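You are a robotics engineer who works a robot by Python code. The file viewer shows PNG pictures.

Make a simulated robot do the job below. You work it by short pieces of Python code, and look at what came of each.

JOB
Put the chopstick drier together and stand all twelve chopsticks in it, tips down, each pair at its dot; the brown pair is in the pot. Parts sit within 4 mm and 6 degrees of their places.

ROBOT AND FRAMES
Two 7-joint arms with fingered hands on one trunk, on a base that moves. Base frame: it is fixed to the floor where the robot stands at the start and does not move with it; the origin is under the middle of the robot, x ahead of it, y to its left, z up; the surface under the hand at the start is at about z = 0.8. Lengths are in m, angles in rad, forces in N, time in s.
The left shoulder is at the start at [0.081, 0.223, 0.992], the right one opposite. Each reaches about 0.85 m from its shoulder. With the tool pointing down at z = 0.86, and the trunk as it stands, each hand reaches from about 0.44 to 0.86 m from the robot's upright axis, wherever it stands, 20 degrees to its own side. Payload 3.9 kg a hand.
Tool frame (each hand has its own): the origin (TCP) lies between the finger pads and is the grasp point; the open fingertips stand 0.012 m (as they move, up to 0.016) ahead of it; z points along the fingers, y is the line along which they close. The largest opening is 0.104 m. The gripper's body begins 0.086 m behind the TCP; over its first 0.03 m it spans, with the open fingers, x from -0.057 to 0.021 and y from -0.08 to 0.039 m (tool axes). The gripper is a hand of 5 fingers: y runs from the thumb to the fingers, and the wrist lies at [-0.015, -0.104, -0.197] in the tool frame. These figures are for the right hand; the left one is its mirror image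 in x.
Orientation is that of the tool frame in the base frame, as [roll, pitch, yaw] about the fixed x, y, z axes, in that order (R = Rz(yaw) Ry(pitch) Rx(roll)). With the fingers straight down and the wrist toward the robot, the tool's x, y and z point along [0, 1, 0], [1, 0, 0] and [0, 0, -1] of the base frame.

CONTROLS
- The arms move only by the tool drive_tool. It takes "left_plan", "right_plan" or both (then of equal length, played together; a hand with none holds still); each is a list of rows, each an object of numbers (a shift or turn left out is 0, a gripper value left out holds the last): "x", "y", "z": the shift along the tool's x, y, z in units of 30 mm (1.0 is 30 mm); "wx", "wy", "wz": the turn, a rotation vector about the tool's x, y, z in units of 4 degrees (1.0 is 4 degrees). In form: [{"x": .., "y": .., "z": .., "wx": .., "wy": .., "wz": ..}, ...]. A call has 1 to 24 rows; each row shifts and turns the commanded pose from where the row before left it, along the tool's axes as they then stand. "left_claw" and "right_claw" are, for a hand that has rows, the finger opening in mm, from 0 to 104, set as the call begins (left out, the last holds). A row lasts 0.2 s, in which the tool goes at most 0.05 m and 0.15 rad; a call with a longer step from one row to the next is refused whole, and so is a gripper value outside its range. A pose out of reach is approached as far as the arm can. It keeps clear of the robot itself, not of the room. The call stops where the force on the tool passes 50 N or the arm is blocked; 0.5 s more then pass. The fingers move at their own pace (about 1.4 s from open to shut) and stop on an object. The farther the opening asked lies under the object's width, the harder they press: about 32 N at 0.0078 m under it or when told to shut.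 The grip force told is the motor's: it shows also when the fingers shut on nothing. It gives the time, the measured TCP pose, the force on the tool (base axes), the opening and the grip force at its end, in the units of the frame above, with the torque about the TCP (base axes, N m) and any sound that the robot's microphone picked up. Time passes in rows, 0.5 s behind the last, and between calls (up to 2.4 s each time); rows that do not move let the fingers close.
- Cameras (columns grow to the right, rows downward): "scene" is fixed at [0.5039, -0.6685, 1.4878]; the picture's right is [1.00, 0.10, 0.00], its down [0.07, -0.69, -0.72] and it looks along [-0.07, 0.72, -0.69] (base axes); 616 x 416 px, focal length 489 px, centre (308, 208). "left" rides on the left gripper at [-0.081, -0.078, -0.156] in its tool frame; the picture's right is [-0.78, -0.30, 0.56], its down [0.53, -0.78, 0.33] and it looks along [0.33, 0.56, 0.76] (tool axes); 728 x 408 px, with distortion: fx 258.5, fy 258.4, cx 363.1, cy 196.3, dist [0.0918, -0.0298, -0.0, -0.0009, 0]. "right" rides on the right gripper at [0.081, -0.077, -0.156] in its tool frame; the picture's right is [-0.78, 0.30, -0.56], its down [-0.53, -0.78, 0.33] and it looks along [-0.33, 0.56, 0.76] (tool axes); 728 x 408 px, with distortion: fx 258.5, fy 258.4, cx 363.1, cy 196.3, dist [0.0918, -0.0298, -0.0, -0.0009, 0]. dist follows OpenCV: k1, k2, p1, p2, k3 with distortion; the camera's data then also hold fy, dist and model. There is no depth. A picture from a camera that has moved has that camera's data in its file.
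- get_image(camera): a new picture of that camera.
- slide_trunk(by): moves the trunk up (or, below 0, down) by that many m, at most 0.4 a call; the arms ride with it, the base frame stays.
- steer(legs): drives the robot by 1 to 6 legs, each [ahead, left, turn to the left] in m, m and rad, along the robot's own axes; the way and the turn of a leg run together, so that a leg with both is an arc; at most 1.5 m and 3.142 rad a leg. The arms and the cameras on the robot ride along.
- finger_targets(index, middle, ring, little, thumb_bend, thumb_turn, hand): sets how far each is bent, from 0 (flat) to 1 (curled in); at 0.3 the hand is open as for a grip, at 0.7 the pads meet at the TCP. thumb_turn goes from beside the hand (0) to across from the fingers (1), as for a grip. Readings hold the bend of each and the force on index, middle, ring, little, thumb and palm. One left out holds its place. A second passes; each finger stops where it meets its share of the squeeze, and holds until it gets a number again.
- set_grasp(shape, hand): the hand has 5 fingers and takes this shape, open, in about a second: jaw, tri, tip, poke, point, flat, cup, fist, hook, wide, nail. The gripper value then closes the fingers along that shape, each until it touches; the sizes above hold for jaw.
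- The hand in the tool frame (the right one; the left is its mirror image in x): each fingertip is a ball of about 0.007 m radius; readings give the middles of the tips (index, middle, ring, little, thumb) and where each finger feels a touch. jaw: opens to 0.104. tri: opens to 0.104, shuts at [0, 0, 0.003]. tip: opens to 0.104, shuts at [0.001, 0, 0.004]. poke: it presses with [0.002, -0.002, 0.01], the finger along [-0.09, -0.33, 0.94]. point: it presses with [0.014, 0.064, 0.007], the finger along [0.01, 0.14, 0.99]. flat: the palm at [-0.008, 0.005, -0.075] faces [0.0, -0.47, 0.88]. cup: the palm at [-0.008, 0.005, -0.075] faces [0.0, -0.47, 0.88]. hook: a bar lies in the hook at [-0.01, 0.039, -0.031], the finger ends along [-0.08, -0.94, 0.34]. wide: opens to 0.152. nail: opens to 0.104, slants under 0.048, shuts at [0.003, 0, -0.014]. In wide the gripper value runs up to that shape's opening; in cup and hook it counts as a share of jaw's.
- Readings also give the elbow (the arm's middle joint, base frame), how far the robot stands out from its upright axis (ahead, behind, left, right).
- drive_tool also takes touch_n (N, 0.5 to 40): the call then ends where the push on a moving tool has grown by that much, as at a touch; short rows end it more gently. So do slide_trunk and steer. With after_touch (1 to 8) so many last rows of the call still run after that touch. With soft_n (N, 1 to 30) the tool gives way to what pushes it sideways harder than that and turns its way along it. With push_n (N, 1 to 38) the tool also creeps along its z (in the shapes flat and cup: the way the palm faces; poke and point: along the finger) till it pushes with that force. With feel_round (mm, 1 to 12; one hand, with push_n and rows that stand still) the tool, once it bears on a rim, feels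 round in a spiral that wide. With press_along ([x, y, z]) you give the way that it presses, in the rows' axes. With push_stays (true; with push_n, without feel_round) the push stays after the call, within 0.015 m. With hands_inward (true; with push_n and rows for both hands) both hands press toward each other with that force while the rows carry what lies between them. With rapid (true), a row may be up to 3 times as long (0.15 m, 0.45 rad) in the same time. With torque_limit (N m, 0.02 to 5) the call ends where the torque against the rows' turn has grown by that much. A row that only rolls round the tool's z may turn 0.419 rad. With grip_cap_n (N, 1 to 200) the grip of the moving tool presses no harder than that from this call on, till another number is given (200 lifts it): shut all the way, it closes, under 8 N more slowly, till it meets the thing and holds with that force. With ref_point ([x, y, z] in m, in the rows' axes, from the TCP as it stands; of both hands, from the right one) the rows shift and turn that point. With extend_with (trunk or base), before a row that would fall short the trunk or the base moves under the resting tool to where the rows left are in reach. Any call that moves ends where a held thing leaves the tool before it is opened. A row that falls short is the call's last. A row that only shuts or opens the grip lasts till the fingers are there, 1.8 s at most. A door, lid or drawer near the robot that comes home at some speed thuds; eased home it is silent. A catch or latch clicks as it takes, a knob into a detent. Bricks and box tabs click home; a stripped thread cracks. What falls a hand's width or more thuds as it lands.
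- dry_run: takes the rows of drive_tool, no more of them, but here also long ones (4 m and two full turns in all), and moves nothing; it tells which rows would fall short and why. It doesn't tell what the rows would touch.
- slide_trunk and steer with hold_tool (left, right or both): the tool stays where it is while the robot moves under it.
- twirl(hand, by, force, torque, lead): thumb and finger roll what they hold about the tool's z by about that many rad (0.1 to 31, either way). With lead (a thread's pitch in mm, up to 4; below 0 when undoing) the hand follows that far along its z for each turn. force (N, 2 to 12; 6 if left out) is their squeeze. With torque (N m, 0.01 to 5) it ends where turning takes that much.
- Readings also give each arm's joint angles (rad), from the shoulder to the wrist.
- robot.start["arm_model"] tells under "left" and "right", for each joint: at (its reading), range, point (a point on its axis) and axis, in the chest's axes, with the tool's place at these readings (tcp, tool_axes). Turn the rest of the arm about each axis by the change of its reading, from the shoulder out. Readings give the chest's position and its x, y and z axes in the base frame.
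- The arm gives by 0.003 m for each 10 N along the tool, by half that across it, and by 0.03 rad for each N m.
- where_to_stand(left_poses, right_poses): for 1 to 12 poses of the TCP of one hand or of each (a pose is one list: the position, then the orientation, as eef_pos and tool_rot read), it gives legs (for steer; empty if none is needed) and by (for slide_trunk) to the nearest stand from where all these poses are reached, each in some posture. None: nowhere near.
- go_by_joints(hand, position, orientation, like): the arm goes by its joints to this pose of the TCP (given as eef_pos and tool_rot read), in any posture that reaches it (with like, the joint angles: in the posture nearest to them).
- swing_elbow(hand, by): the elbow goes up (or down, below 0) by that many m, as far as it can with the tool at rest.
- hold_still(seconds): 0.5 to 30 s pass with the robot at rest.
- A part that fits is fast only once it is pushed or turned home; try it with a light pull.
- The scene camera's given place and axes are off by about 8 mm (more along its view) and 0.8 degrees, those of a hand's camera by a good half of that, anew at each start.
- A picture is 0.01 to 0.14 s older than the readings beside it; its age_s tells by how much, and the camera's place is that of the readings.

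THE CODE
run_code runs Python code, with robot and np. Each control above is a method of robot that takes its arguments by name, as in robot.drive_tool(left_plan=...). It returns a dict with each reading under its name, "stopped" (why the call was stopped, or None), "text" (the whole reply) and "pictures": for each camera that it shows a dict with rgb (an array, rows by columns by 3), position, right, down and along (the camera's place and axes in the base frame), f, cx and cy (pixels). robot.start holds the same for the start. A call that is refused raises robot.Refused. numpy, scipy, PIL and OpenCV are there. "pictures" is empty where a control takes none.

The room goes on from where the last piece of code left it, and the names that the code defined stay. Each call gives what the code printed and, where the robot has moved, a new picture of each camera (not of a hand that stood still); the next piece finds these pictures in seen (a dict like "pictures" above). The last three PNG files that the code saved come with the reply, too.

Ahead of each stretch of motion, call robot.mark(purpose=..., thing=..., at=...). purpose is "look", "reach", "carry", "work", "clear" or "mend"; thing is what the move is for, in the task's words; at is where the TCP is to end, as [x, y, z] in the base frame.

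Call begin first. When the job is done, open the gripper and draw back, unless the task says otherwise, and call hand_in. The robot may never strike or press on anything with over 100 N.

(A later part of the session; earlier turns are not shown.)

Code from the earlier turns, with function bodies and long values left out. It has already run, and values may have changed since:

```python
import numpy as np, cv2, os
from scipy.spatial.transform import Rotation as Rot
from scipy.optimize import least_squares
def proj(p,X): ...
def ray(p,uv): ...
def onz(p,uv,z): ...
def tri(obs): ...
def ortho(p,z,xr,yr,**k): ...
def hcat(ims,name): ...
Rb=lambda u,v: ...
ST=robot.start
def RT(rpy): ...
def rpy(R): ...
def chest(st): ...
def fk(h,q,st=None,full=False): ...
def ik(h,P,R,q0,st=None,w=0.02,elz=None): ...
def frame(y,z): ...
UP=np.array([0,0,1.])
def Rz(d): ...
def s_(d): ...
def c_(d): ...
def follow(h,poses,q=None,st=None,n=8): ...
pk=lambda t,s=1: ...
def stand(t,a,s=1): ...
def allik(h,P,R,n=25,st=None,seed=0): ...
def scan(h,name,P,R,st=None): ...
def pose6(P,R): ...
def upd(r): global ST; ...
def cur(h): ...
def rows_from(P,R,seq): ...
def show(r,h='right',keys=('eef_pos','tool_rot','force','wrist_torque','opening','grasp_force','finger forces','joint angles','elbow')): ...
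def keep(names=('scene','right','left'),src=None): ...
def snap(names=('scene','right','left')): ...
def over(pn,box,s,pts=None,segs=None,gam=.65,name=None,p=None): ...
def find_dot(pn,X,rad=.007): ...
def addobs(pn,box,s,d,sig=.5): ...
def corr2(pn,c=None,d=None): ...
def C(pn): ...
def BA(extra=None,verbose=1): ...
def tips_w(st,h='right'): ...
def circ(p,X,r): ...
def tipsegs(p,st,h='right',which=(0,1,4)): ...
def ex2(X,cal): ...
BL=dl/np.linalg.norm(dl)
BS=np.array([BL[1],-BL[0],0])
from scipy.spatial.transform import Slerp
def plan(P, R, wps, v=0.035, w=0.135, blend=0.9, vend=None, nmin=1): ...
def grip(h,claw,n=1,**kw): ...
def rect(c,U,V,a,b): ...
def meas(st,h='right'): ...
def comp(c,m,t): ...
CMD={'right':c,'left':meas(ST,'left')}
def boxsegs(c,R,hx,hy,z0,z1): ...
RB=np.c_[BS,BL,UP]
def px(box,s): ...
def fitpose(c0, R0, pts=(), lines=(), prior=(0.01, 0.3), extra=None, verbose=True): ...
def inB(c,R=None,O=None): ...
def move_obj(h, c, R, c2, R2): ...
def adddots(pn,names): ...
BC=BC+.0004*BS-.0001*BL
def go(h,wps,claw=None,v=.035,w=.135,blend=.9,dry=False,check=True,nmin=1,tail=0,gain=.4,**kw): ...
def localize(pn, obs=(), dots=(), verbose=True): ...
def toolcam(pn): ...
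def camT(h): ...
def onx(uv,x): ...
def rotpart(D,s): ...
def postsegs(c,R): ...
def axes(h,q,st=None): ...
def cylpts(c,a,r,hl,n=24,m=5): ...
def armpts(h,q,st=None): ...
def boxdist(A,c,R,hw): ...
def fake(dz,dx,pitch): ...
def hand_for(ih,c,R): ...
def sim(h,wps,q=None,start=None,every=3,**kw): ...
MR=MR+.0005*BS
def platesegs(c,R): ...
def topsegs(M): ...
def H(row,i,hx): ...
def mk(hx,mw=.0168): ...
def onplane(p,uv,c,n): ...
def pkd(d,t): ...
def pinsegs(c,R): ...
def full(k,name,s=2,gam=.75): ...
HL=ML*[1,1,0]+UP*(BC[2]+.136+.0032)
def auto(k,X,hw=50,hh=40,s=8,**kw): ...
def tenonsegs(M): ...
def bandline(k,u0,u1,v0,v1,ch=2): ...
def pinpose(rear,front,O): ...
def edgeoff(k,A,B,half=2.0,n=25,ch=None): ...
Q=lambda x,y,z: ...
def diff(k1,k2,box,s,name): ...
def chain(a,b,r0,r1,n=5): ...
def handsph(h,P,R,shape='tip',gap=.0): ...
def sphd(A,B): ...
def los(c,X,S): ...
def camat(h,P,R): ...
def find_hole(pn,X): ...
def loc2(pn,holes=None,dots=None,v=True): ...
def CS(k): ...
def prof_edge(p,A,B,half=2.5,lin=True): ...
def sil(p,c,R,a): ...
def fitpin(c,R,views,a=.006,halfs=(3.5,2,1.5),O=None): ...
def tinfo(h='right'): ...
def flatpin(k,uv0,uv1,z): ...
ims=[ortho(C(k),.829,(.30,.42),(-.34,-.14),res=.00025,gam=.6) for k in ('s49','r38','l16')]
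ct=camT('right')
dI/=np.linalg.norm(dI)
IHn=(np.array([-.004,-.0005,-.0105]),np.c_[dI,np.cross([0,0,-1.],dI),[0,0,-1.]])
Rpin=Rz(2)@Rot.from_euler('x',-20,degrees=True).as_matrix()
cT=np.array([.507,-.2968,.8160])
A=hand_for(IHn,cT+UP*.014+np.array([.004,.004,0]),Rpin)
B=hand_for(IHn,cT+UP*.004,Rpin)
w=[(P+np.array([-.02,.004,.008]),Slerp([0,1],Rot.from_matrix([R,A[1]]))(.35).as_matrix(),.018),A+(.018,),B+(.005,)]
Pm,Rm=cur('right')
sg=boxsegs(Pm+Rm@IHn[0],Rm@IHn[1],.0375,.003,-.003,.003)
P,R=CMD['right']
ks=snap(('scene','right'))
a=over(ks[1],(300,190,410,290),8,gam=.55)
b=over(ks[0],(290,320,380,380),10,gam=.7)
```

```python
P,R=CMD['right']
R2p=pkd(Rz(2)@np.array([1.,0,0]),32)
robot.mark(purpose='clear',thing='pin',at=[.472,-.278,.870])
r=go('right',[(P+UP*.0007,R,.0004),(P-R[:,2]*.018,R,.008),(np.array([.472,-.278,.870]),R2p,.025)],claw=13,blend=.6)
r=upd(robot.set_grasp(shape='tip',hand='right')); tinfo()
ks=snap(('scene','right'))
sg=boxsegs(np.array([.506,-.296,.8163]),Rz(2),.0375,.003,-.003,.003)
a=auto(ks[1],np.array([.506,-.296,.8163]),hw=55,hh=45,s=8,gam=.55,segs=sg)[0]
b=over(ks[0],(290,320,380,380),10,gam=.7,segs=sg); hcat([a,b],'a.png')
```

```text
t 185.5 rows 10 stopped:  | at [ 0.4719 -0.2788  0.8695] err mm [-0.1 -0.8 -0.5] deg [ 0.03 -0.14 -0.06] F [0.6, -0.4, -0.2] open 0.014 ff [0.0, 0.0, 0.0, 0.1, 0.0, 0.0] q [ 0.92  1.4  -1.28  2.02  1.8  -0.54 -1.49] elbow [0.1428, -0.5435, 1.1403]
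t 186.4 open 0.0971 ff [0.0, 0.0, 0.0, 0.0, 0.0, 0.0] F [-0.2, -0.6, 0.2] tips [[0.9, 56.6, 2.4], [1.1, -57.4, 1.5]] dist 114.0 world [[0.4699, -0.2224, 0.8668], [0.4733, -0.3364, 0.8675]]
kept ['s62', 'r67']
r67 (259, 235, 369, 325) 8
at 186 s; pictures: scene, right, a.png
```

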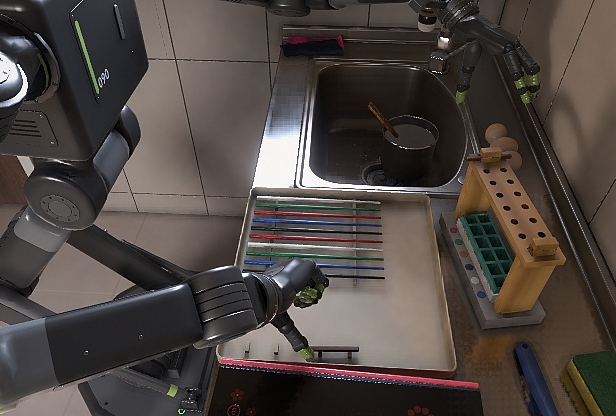

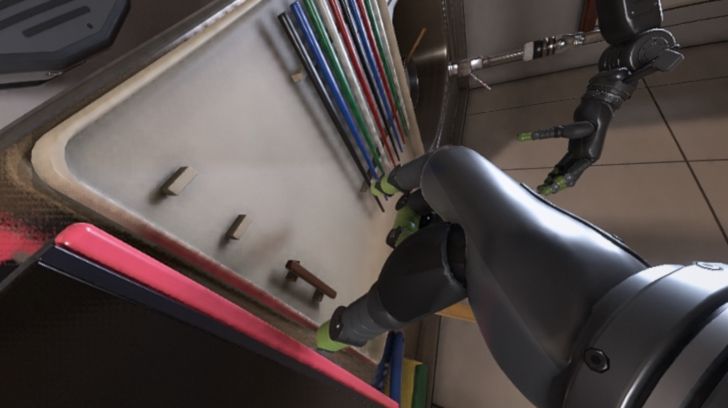

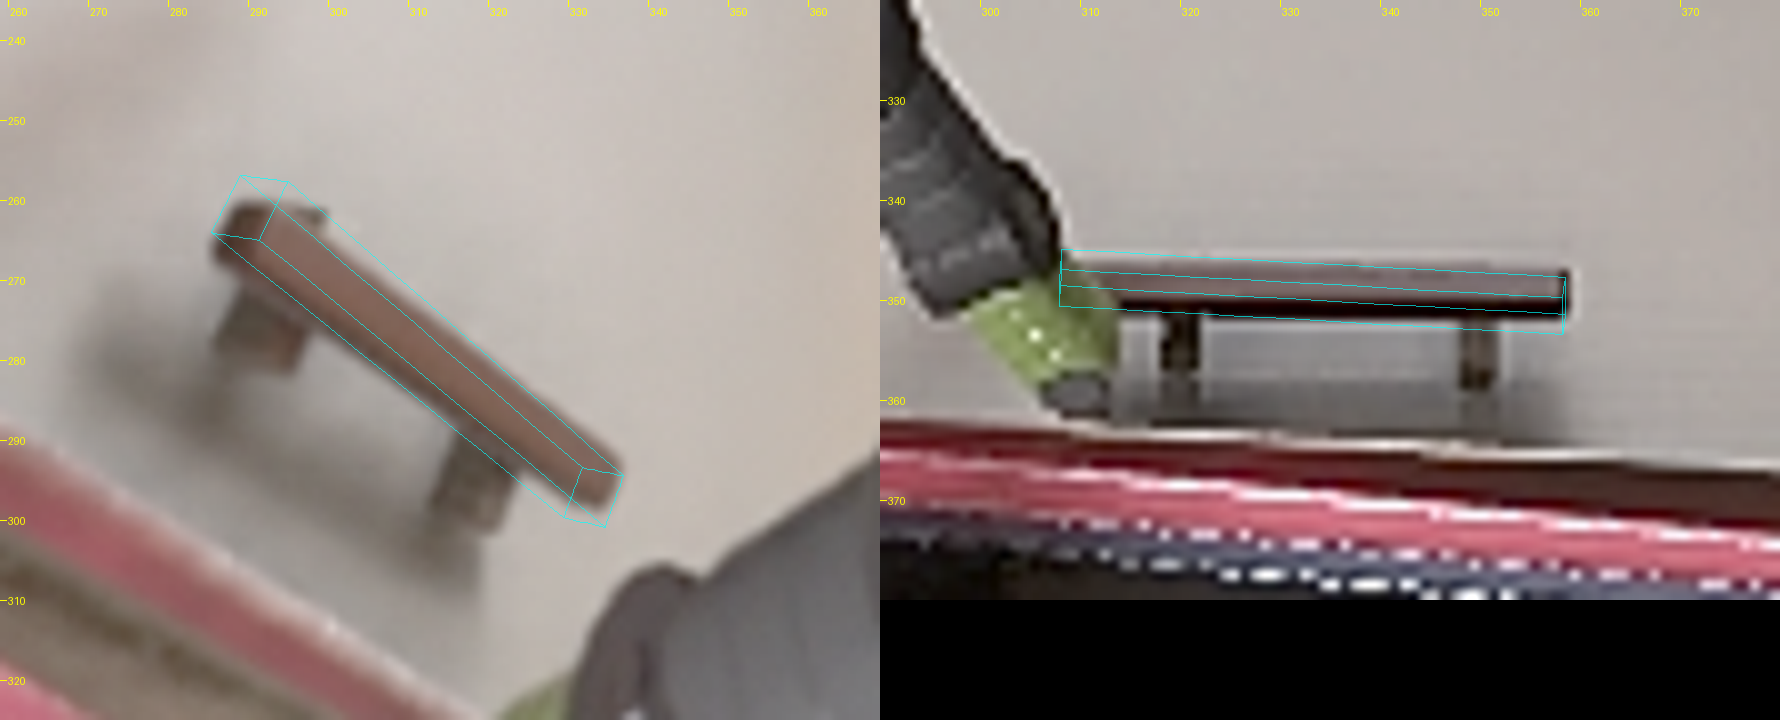

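```python
pin2=np.array([.5065,-.2965,.8158]); PD2=Rz(4.5)@np.array([1.,0,0]); R2p=pkd(PD2,32)
G2=pin2-.031*PD2-R2p@np.array([.0005,-.0008,.0035])
robot.mark(purpose='reach',thing='pin',at=list(G2))
P,R=CMD['right']
r=go('right',[(np.array([G2[0],-.288,.858]),R2p,.004),(G2+UP*.022,R2p,.007),(G2+UP*.001,R2p,.007)],claw=11,blend=.7); tinfo()
ks=snap(('scene','right'))
sg=boxsegs(pin2,Rz(4.5),.0375,.003,-.003,.003)
a=over(ks[1],(320,205,410,295),8,segs=sg+tipsegs(C(ks[1]),ST,which=(0,4)))
b=over(ks[0],(280,315,380,380),9,segs=sg+tipsegs(C(ks[0]),ST,which=(0,4)),gam=.7); hcat([a,b],'a.png')
```

```text
t 189.3 rows 11 stopped:  | at [ 0.4731 -0.2972  0.8206] err mm [-1.   1.   0.6] deg [-0.19  0.13 -0.11] F [-0.3, 0.5, -0.7] open 0.0128 ff [0.0, 0.0, 0.0, 0.0, 0.1, 0.1] q [ 0.8   1.35 -1.27  1.88  1.98 -0.52 -1.8 ] elbow [0.1466, -0.5379, 1.1228]
t 189.3 open 0.0128 ff [0.0, 0.0, 0.0, 0.0, 0.1, 0.1] F [-0.3, 0.5, -0.7] tips [[1.1, 9.7, 2.8], [-0.1, -13.3, 2.7]] dist 23.0 world [[0.4729, -0.2875, 0.8176], [0.4756, -0.3104, 0.8184]]
kept ['s63', 'r68']
at 189 s; pictures: scene, right, a.png
```

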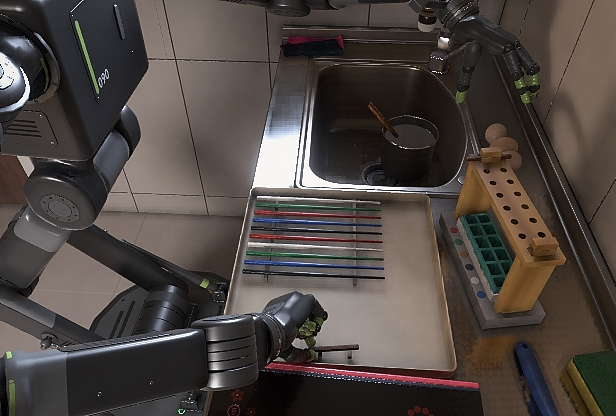

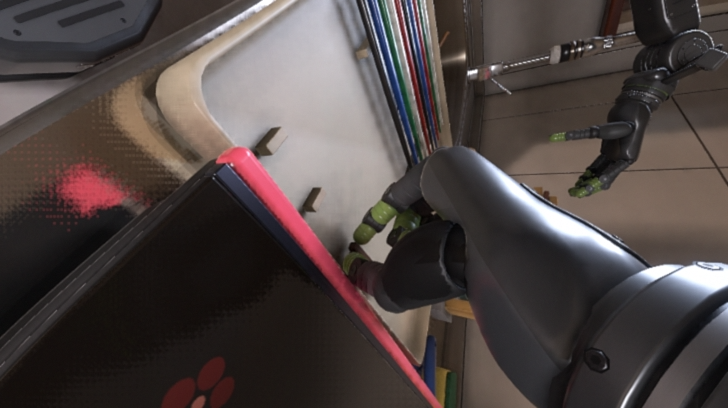

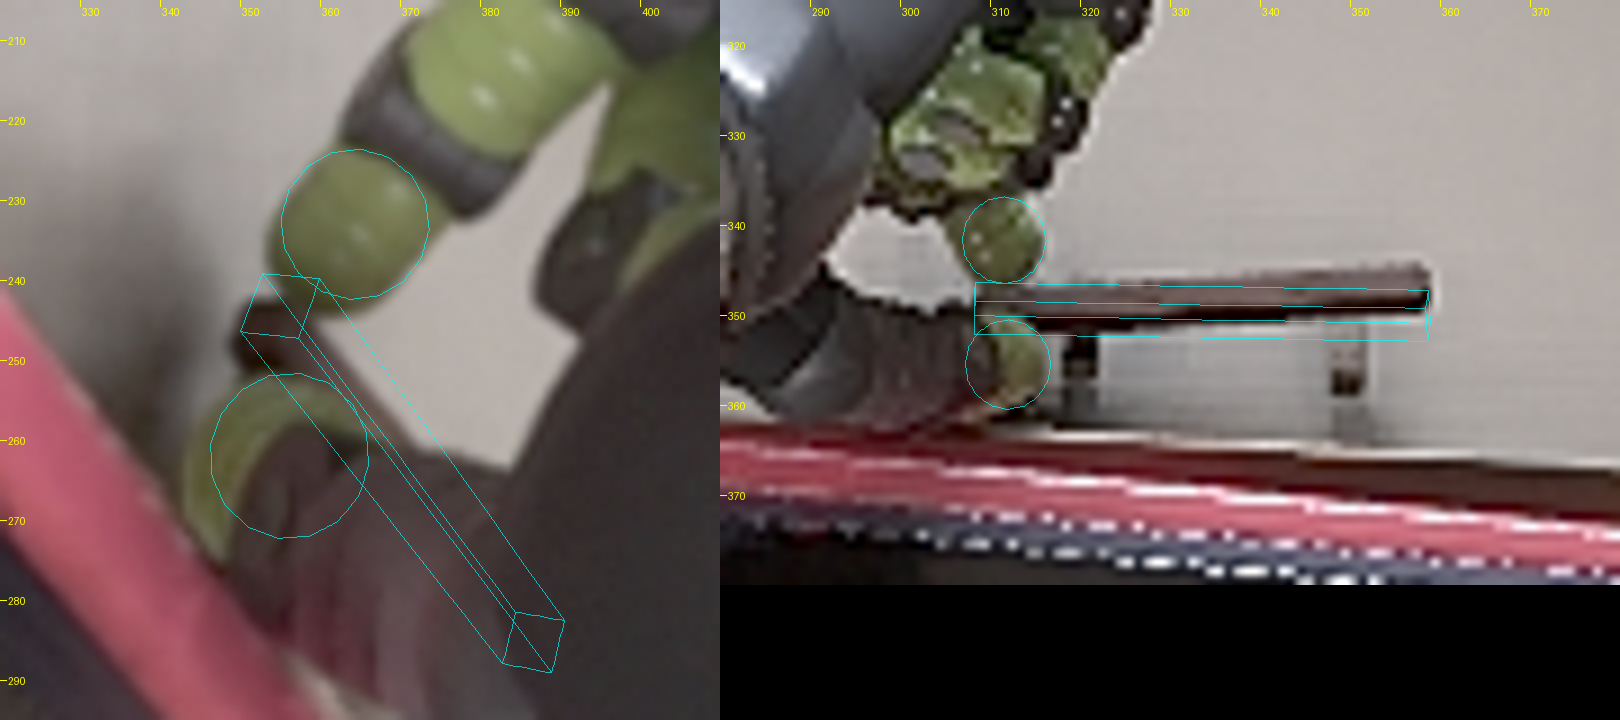

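```python
P,R=CMD['right']
r=go('right',[(P+np.array([.0015,-.0008,-.0024]),Rz(2)@R,.0015)],blend=.3,check=False,gain=0)
grip('right',0,n=2,grip_cap_n=10); tinfo()
ks=snap(('scene','right'))
a=over(ks[1],(325,215,385,275),12,gam=.5)
b=over(ks[0],(290,320,370,375),12,gam=.7); hcat([a,b],'a.png')
```

```text
t 190.5 rows 3 stopped:  | at [ 0.4745 -0.2977  0.8204] err mm [-0.7  0.9  2.5] deg [-0.02  0.08 -0.17] F [-0.8, 0.2, 0.3] open 0.0089 ff [1.6, 0.0, 0.0, 0.0, 1.6, 0.1] q [ 0.8   1.34 -1.25  1.84  2.03 -0.56 -1.87] elbow [0.1481, -0.5392, 1.1166]
t 191.3 stopped: None open 0.0069 grip 10.1 ff [7.9, 0.0, 0.0, 0.0, 7.4, 0.1] F [-0.1, -0.2, 0.8] 
  tips [[0.0009, 0.0071, 0.003], [-0.0081, -0.0031, -0.0578], [0.0004, -0.0095, 0.0021]] {'right_touch': [[-0.0001, 0.0013, 0.0035], None, None, None, [0.0011, -0.0054, 0.0025]]}
t 191.3 open 0.0069 ff [7.9, 0.0, 0.0, 0.0, 7.4, 0.1] F [-0.1, -0.2, 0.8] tips [[0.9, 7.1, 3.0], [0.4, -9.5, 2.1]] dist 16.6 world [[0.4747, -0.2907, 0.8174], [0.4765, -0.3072, 0.8184]]
  touch 0 [-0.0001, 0.0013, 0.0035] from ball (world mm) [ 1.7 -5.6  0.1]
  touch 4 [0.0011, -0.0054, 0.0025] from ball (world mm) [-0.8  4.  -0.7]
kept ['s64', 'r69']
at 191 s; pictures: scene, right, a.png
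```

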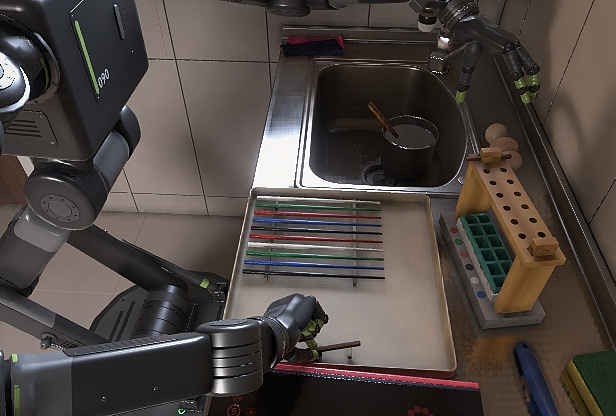

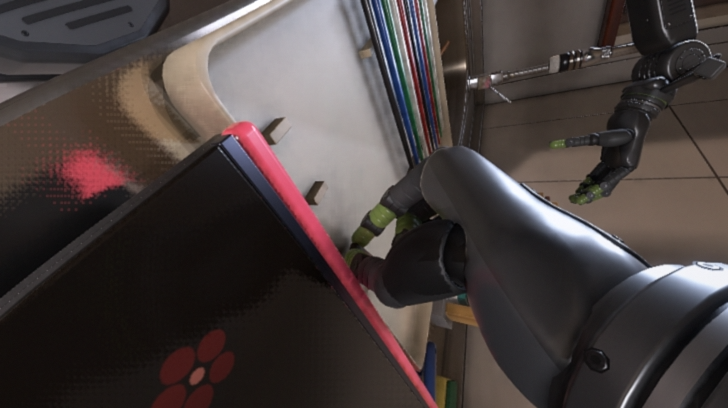

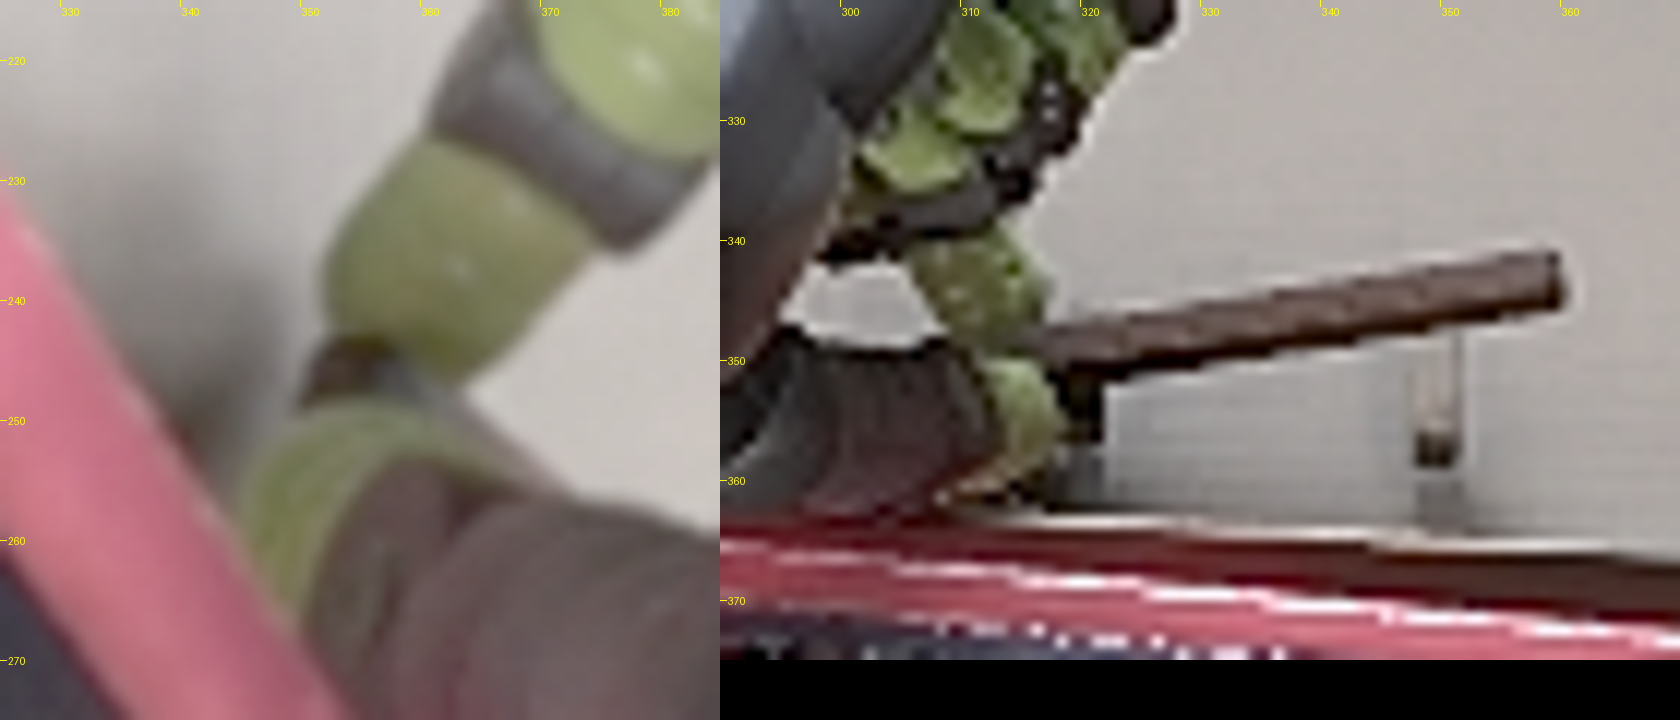

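```python
fe=onz(C('s64'),np.array([360.2,343.3]),.8163); T=tips_w(ST); mid=(T[0]+T[4])/2; d=fe-mid; d[2]=0; print(fe,np.degrees(np.arctan2(d[1],d[0])),np.linalg.norm(d)); d/=np.linalg.norm(d)
fe[2]=mid[2]-.0005; cP=fe-.0375*d; RP=frame(np.cross(UP,d),UP); RP=np.c_[d,np.cross(UP,d),UP]
P,R=CMD['right']; IH=(R.T@(cP-P),R.T@RP); print(IH[0])
OR=MR*[1,1,0]+UP*HL[2]
hov=hand_for(IH,OR-BS*(.0375+.028+.007)+UP*.002,RB); fin=hand_for(IH,OR,RB)
wps=[(P+UP*.03,R,.016),(P+np.array([.05,.02,.11]),R),(hov[0]-BS*.035+UP*.002,hov[1]),(hov[0],hov[1],.016)]
sim('right',wps+[fin],every=4)
robot.mark(purpose='carry',thing='pin',at=list(fin[0]))
r=go('right',wps); tinfo()
ks=snap(); loc2(ks[2],v=False)
cP2,RP2=CMD['right'][0]+CMD['right'][1]@IH[0],CMD['right'][1]@IH[1]
sg=boxsegs(cP2,RP2,.0375,.003,-.003,.003)+tenonsegs(MR)
auto(ks[2],cP2+BS*.025,segs=sg,s=12,hw=60,hh=35,name='a.png'); auto(ks[0],cP2+BS*.025,segs=sg,s=12,hw=60,hh=35,name='b.png',p=CS(ks[0]))
```

```text
[ 0.5459 -0.2824  0.8163] 13.242232287317844 0.07218190358492445
[-0.0293  0.0038  0.0188]
0 [ 0.8   1.34 -1.25  1.85  2.04 -0.57 -1.87] el [ 0.15 -0.54  1.12] wr [ 0.4  -0.41  1.  ] err 0.000
4 [ 1.    1.31 -1.19  1.87  1.94 -0.76 -1.61] el [ 0.17 -0.53  1.13] wr [ 0.43 -0.4   1.08] err 0.000
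8 [ 1.24  0.98 -1.18  1.55  1.84 -0.95 -1.46] el [ 0.27 -0.49  1.12] wr [ 0.54 -0.35  1.14] err 0.000
12 [ 1.34  0.69 -1.18  1.11  1.85 -1.05 -1.61] el [ 0.34 -0.42  1.12] wr [ 0.62 -0.33  1.15] err 0.000
14 [ 1.38  0.54 -1.17  0.83  1.87 -1.1  -1.74] el [ 0.36 -0.38  1.13] wr [ 0.66 -0.32  1.14] err 0.000
rows 15 max step 0.19 {'tray': np.float64(0.145), 'stove': np.float64(0.076)}
t 194.4 rows 13 stopped:  | at [ 0.6744 -0.2274  0.9712] err mm [ 0.8 -0.8  0.2] deg [0.14 0.1  0.25] F [0.1, 0.2, 0.0] open 0.0071 ff [8.0, 0.1, 0.1, 0.1, 8.0, 0.0] q [ 1.3   0.82 -1.18  1.31  1.85 -1.01 -1.54] elbow [0.3086, -0.4488, 1.1197]
t 194.4 open 0.0071 ff [8.0, 0.1, 0.1, 0.1, 8.0, 0.0] F [0.1, 0.2, 0.0] tips [[0.9, 7.1, 3.0], [0.4, -9.5, 2.1]] dist 16.6 world [[0.6746, -0.2203, 0.9682], [0.676, -0.2368, 0.9692]]
  touch 0 [0.0016, 0.0015, 0.0025] from ball (world mm) [-0.4 -5.7  0. ]
  touch 4 [0.0005, -0.0056, 0.0024] from ball (world mm) [-0.3  3.9 -0.3]
kept ['s65', 'r70', 'l30']
l30 16 pose fix [-0.4 -0.9 -0.  -0.4 -3.5 -1.7] res 4.1
l30 (537, 32, 657, 102) 12
s65 (448, 217, 568, 287) 12
at 194 s; pictures: scene, right, a.png, b.png
```

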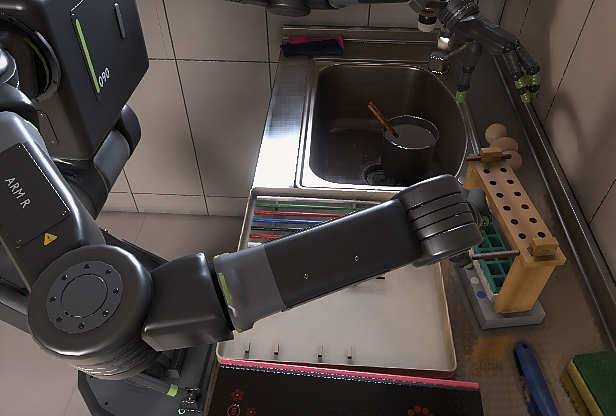

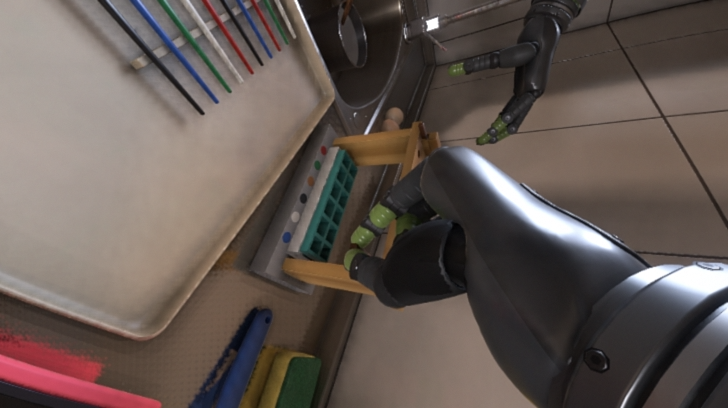

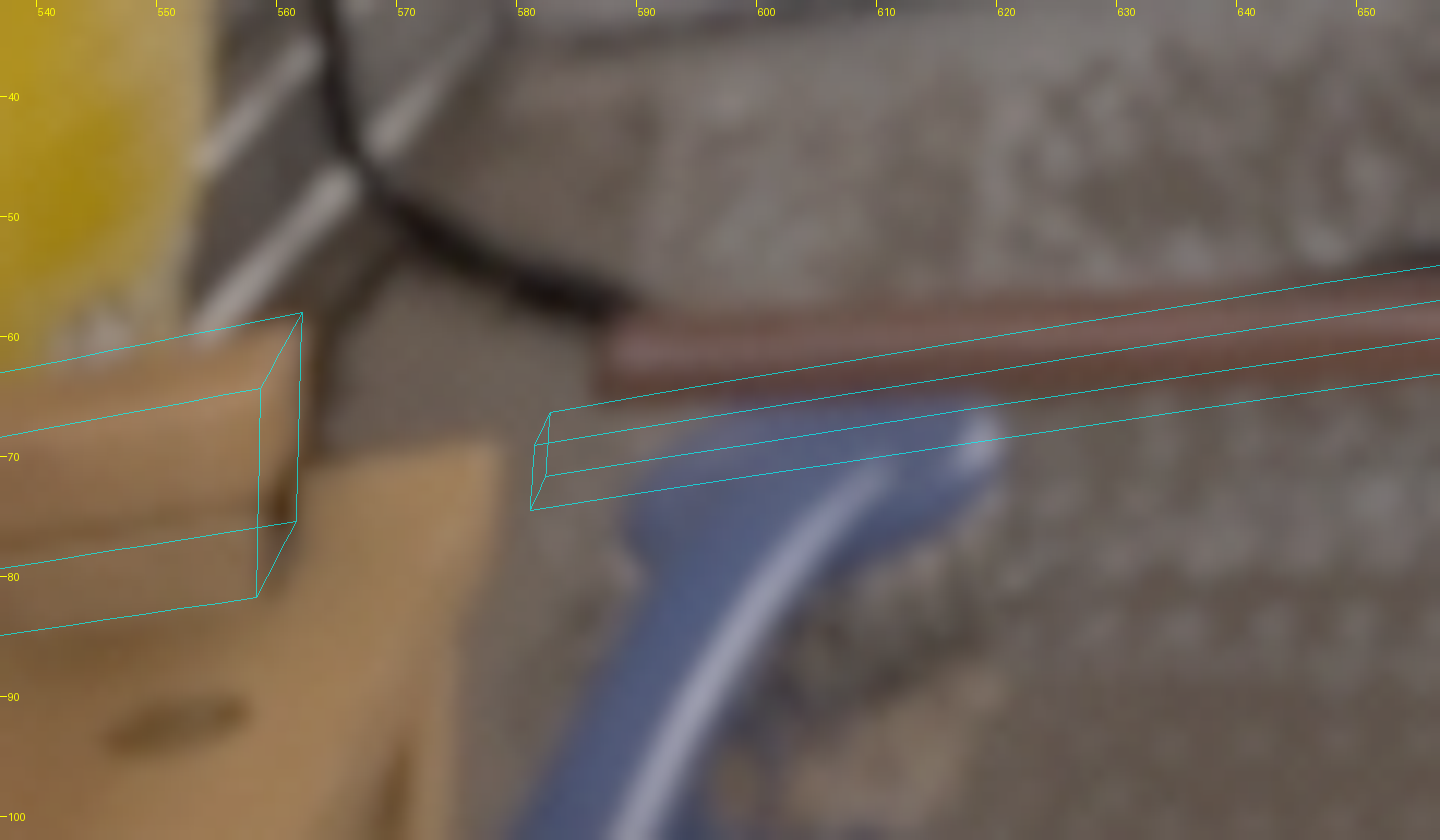

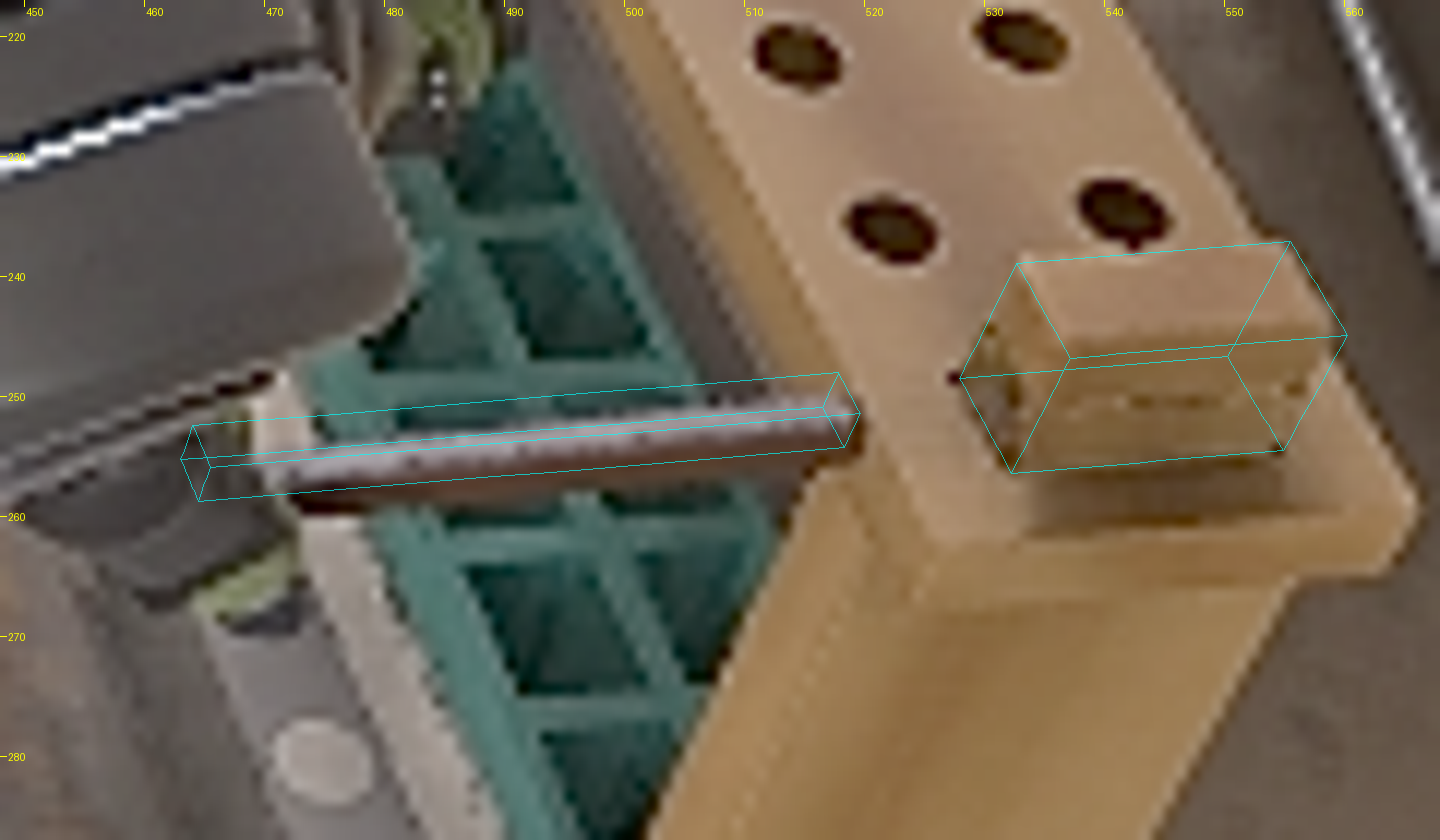

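```python
pl,ps=CS('l30'),CS('s65')
fr,res=tri([(pl,np.array([586.6,61.8])),(ps,np.array([518.6,252.4]))]); print(inB(fr,O=OR),res)
c0,R0=pinpose((-111,-1,1),inB(fr,O=OR),OR); c0=fr-R0[:,0]*.0375
cF,RF=fitpin(c0,R0,[(pl,-.02,.03),(ps,-.024,.03)],a=.0056,O=OR)
O=MR*[1,1,0]+UP*BC[2]; Q=lambda x,y,z:O+RB@np.array([x,y,z])/1000
def eo(p,A,B):
    o=prof_edge(p,A,B,2); 
    if o is None: return None
    uv=proj(p,np.array([A,B])); d=uv[1]-uv[0]; n=np.array([-d[1],d[0]])/np.linalg.norm(d); n*=np.sign(n[1]); return round(float((o[0]-uv.mean(0))@n),2),round(float(o[1]))
for p,nm in ((pl,'left'),(ps,'scene')):
    print(nm,'px per mm y,z',(proj(p,OR+BL*.001)-proj(p,OR)).round(2),(proj(p,OR+UP*.001)-proj(p,OR)).round(2))
    for y,z in ((7,156),(-7,156),(7,136),(-7,136),(-17,136)): print('  ',y,z,eo(p,Q(-13,y,z),Q(-2,y,z)),eo(p,Q(2,y,z),Q(13,y,z)))
sg=boxsegs(cF,RF,.0375,.0028,-.0028,.0028)+boxsegs(OR+BS*-.016,RB,.0001,.0042,-.0032,.0058)
over('l30',(520,45,620,100),15,segs=sg,name='a.png'); over('s65',(490,230,570,275),18,segs=sg,name='b.png',p=ps)
```

```text
[-37.5  -6.3   7.5] [ 0.4178  0.3024  0.6061 -0.2314]
res [ 0.1 -0.2 -0.5 -0.6 -0.6 -0.6 -0.3 -0.   0.2  0.3  0.   0.4  0.6  0.6  0.7  0.6 -0.5 -0.3 -0.1  0.3 -0.2 -0.1  0.1 -0.   0.9 -0.2 -0.3  0.3 -0.1 -0.1  1.
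  0.2  0.1 -0.  -0.1  0.  -0.  -0.1 -0.  -0.3 -0.1 -0.1]
rear [-112.2   -4.1    0.9] front [-37.4  -6.3   5.9]
left px per mm y,z [[-0.25  0.44]] [[-0.01 -0.81]]
   7 156 (-1.0, 11) (1.4, 9)
   -7 156 (0.44, 10) (-0.05, 6)
   7 136 (0.25, 8) None
   -7 136 (-1.0, 10) (-0.91, 11)
   -17 136 (0.7, 13) (0.84, 10)
scene px per mm y,z [[-0.32 -0.56]] [[ 0.25 -0.47]]
   7 156 (-0.65, 66) (-0.61, 27)
   -7 156 (-1.37, 37) (-1.33, 38)
   7 136 (-1.68, 9) (-1.8, 19)
   -7 136 (0.17, 34) (0.07, 53)
   -17 136 (-0.45, 64) (-0.43, 57)
at 194 s; pictures: a.png, b.png
```

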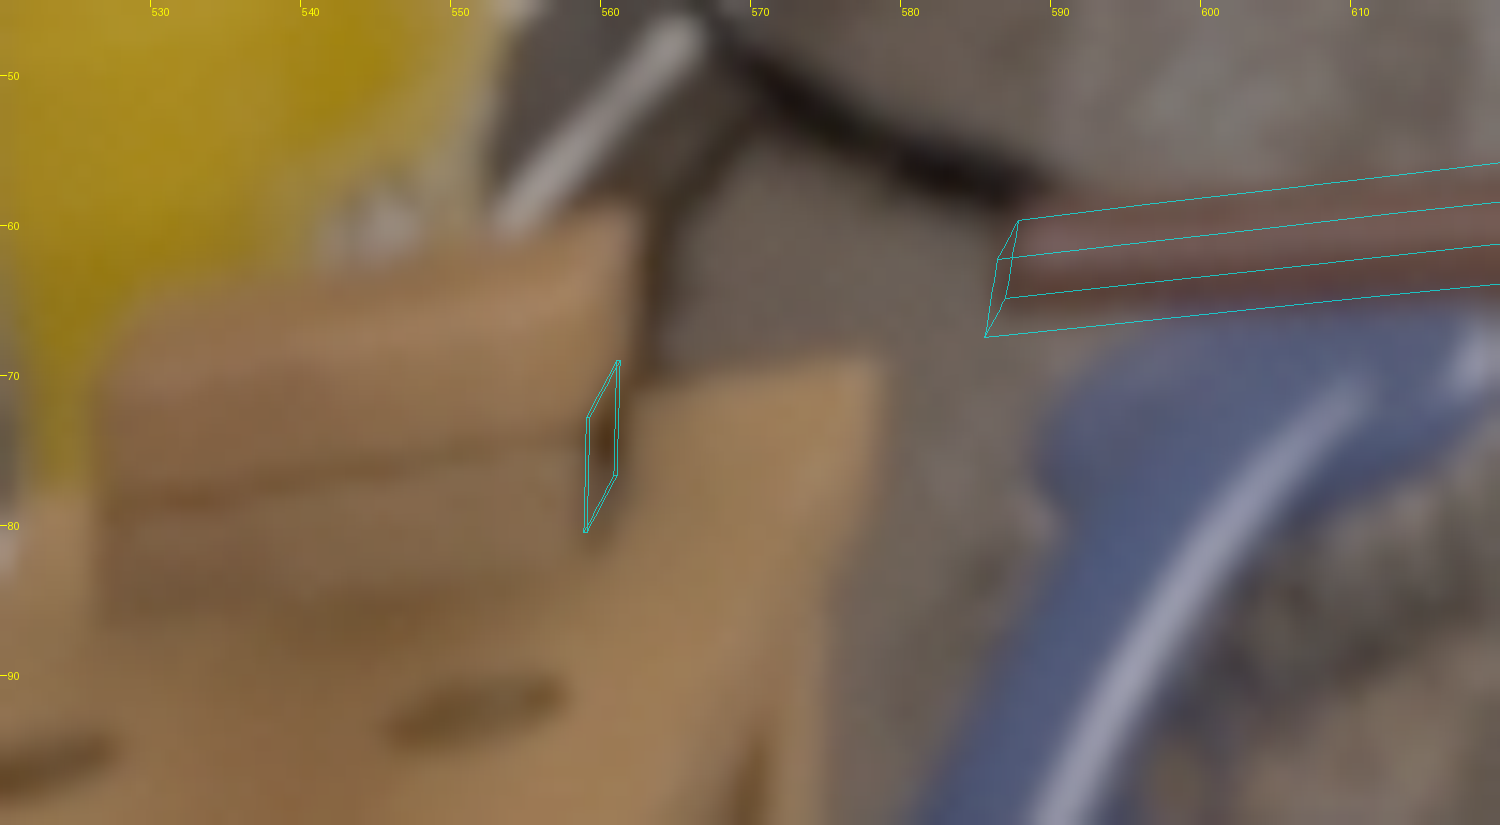

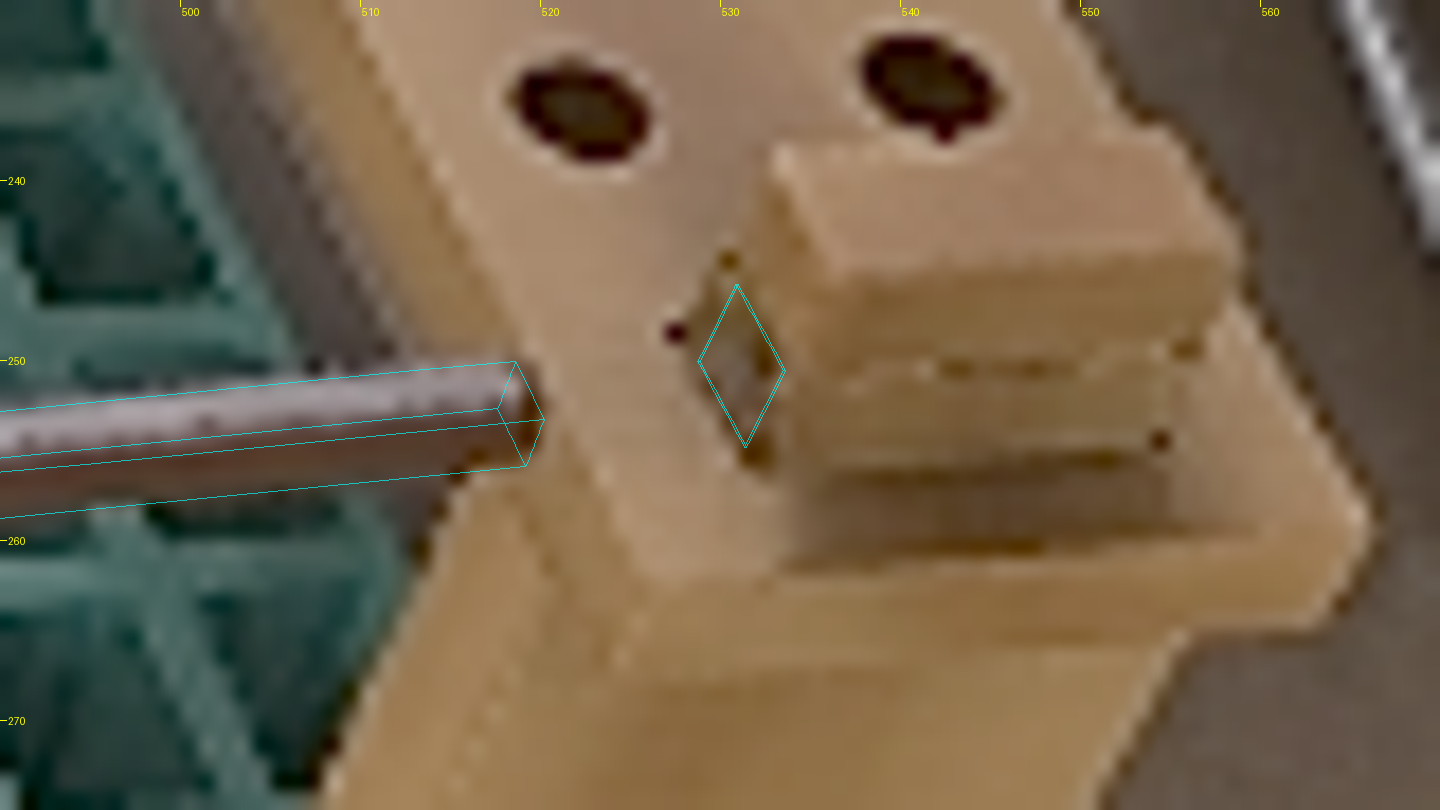

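```python
c0,R0=pinpose((-112.2,-2.5,-1),(-37.4,-7,7.2),OR)
cF,RF=fitpin(c0,R0,[(pl,-.02,.034),(ps,-.024,.03)],a=.0054,O=OR,halfs=(2.5,2,1.5,1.5))
c1,R1_=pinpose((-101,0.8,1.8),(-26,0.8,2.6),OR); c2,R2_=pinpose((-94.5,0.8,1.0),(-19.5,0.8,1.2),OR)
over('l30',(560,40,680,90),12,segs=boxsegs(cF,RF,.0375,.0027,-.0027,.0027),name='a.png')
```

```text
res [ 0.2 -0.1 -0.4 -0.6 -0.6 -0.6 -0.3 -0.1  0.2  0.3  0.6  0.   0.4  0.5  0.5  0.6  0.6 -0.6 -0.5 -0.3 -0.   0.2 -0.2  0.   0.1  0.1  1.  -0.1 -0.1  0.5  0.1
  0.2 -0.2  0.1 -0.1 -0.1 -0.2 -0.  -0.1 -0.1 -0.  -0.3 -0.  -0. ]
rear [-112.2   -4.1    0.6] front [-37.5  -6.3   6.3]
at 194 s; pictures: a.png
```

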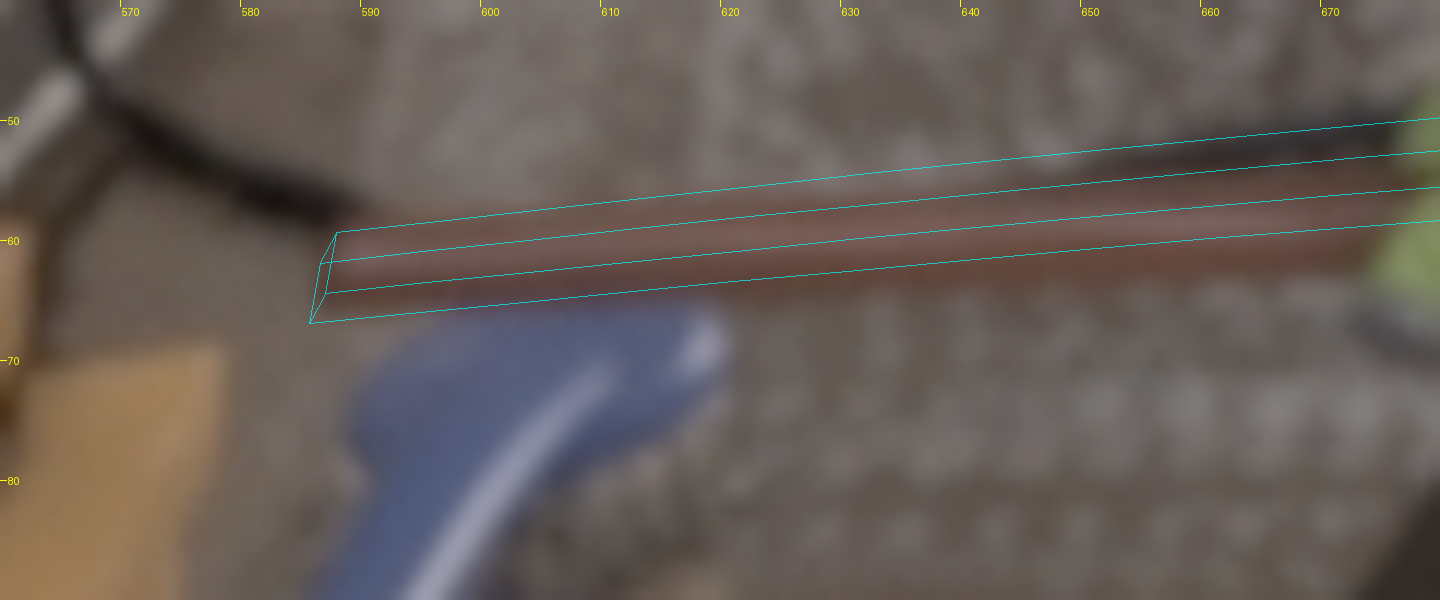

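```python
def fitline(obs,xf,O,L=75):
    def f(x):
        A=O+RB@np.array([xf-L,x[0],x[1]])/1000; B=O+RB@np.array([xf,x[2],x[3]])/1000; r=[]
        for p,uv in obs:
            n=np.cross(A-p['position'],B-p['position']); n/=np.linalg.norm(n); r.append(n@ray(p,np.array(uv,float))*p['f'])
        return np.array(r)
    r=least_squares(f,np.zeros(4)); print('rear',r.x[:2].round(1),'front',r.x[2:].round(1),'res',r.fun.round(1))
    return pinpose((xf-L,*r.x[:2]),(xf,*r.x[2:]),O)
ob=[(pl,u) for u in ((590,61.6),(605,61.3),(620,60.9),(640,60.0),(665,58.6))]+[(ps,proj(ps,cF+RF[:,0]*x)[0]) for x in (-.02,0,.02,.035)]
cF,RF=fitline(ob,-37.5,OR)
w=[move_obj('right',cF,RF,c1,R1_)+(.005,),move_obj('right',cF,RF,c2,R2_)+(.003,)]
r=go('right',w,w=.05,blend=.5,gain=0)
ks=snap(); loc2(ks[2],holes=[(i,s) for i in range(1,6) for s in (-1,1)],v=False); pl,ps=CS(ks[2]),CS(ks[0])
sg=boxsegs(c2,R2_,.0375,.0028,-.0028,.0028)
over(ks[2],(540,45,660,95),12,segs=sg,name='a.png'); over(ks[0],(470,230,560,275),16,segs=sg,name='b.png',p=ps)
over(ks[2],(540,55,600,95),20,name='c.png')
```

```text
rear [-1.3 -3. ] front [-7.   7.2] res [ 0.2 -0.  -0.2 -0.1  0.2 -0.  -0.  -0.   0. ]
t 196.1 rows 7 stopped:  | at [ 0.6913 -0.2193  0.9736] err mm [ 0.1  1.5 -0.8] deg [ 0.15 -0.36 -0.24] F [-0.2, -0.4, -0.7] open 0.0071 ff [8.1, 0.0, 0.0, 0.1, 8.0, 0.0] q [ 1.38  0.66 -1.19  1.03  1.9  -1.22 -1.62] elbow [0.3436, -0.4107, 1.1328]
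kept ['s66', 'r71', 'l31']
l31 15 pose fix [-1.  -1.4 -0.7 -0.8 -2.9 -1.1] res 2.7
at 196 s; pictures: scene, right, a.png, b.png, c.png
```

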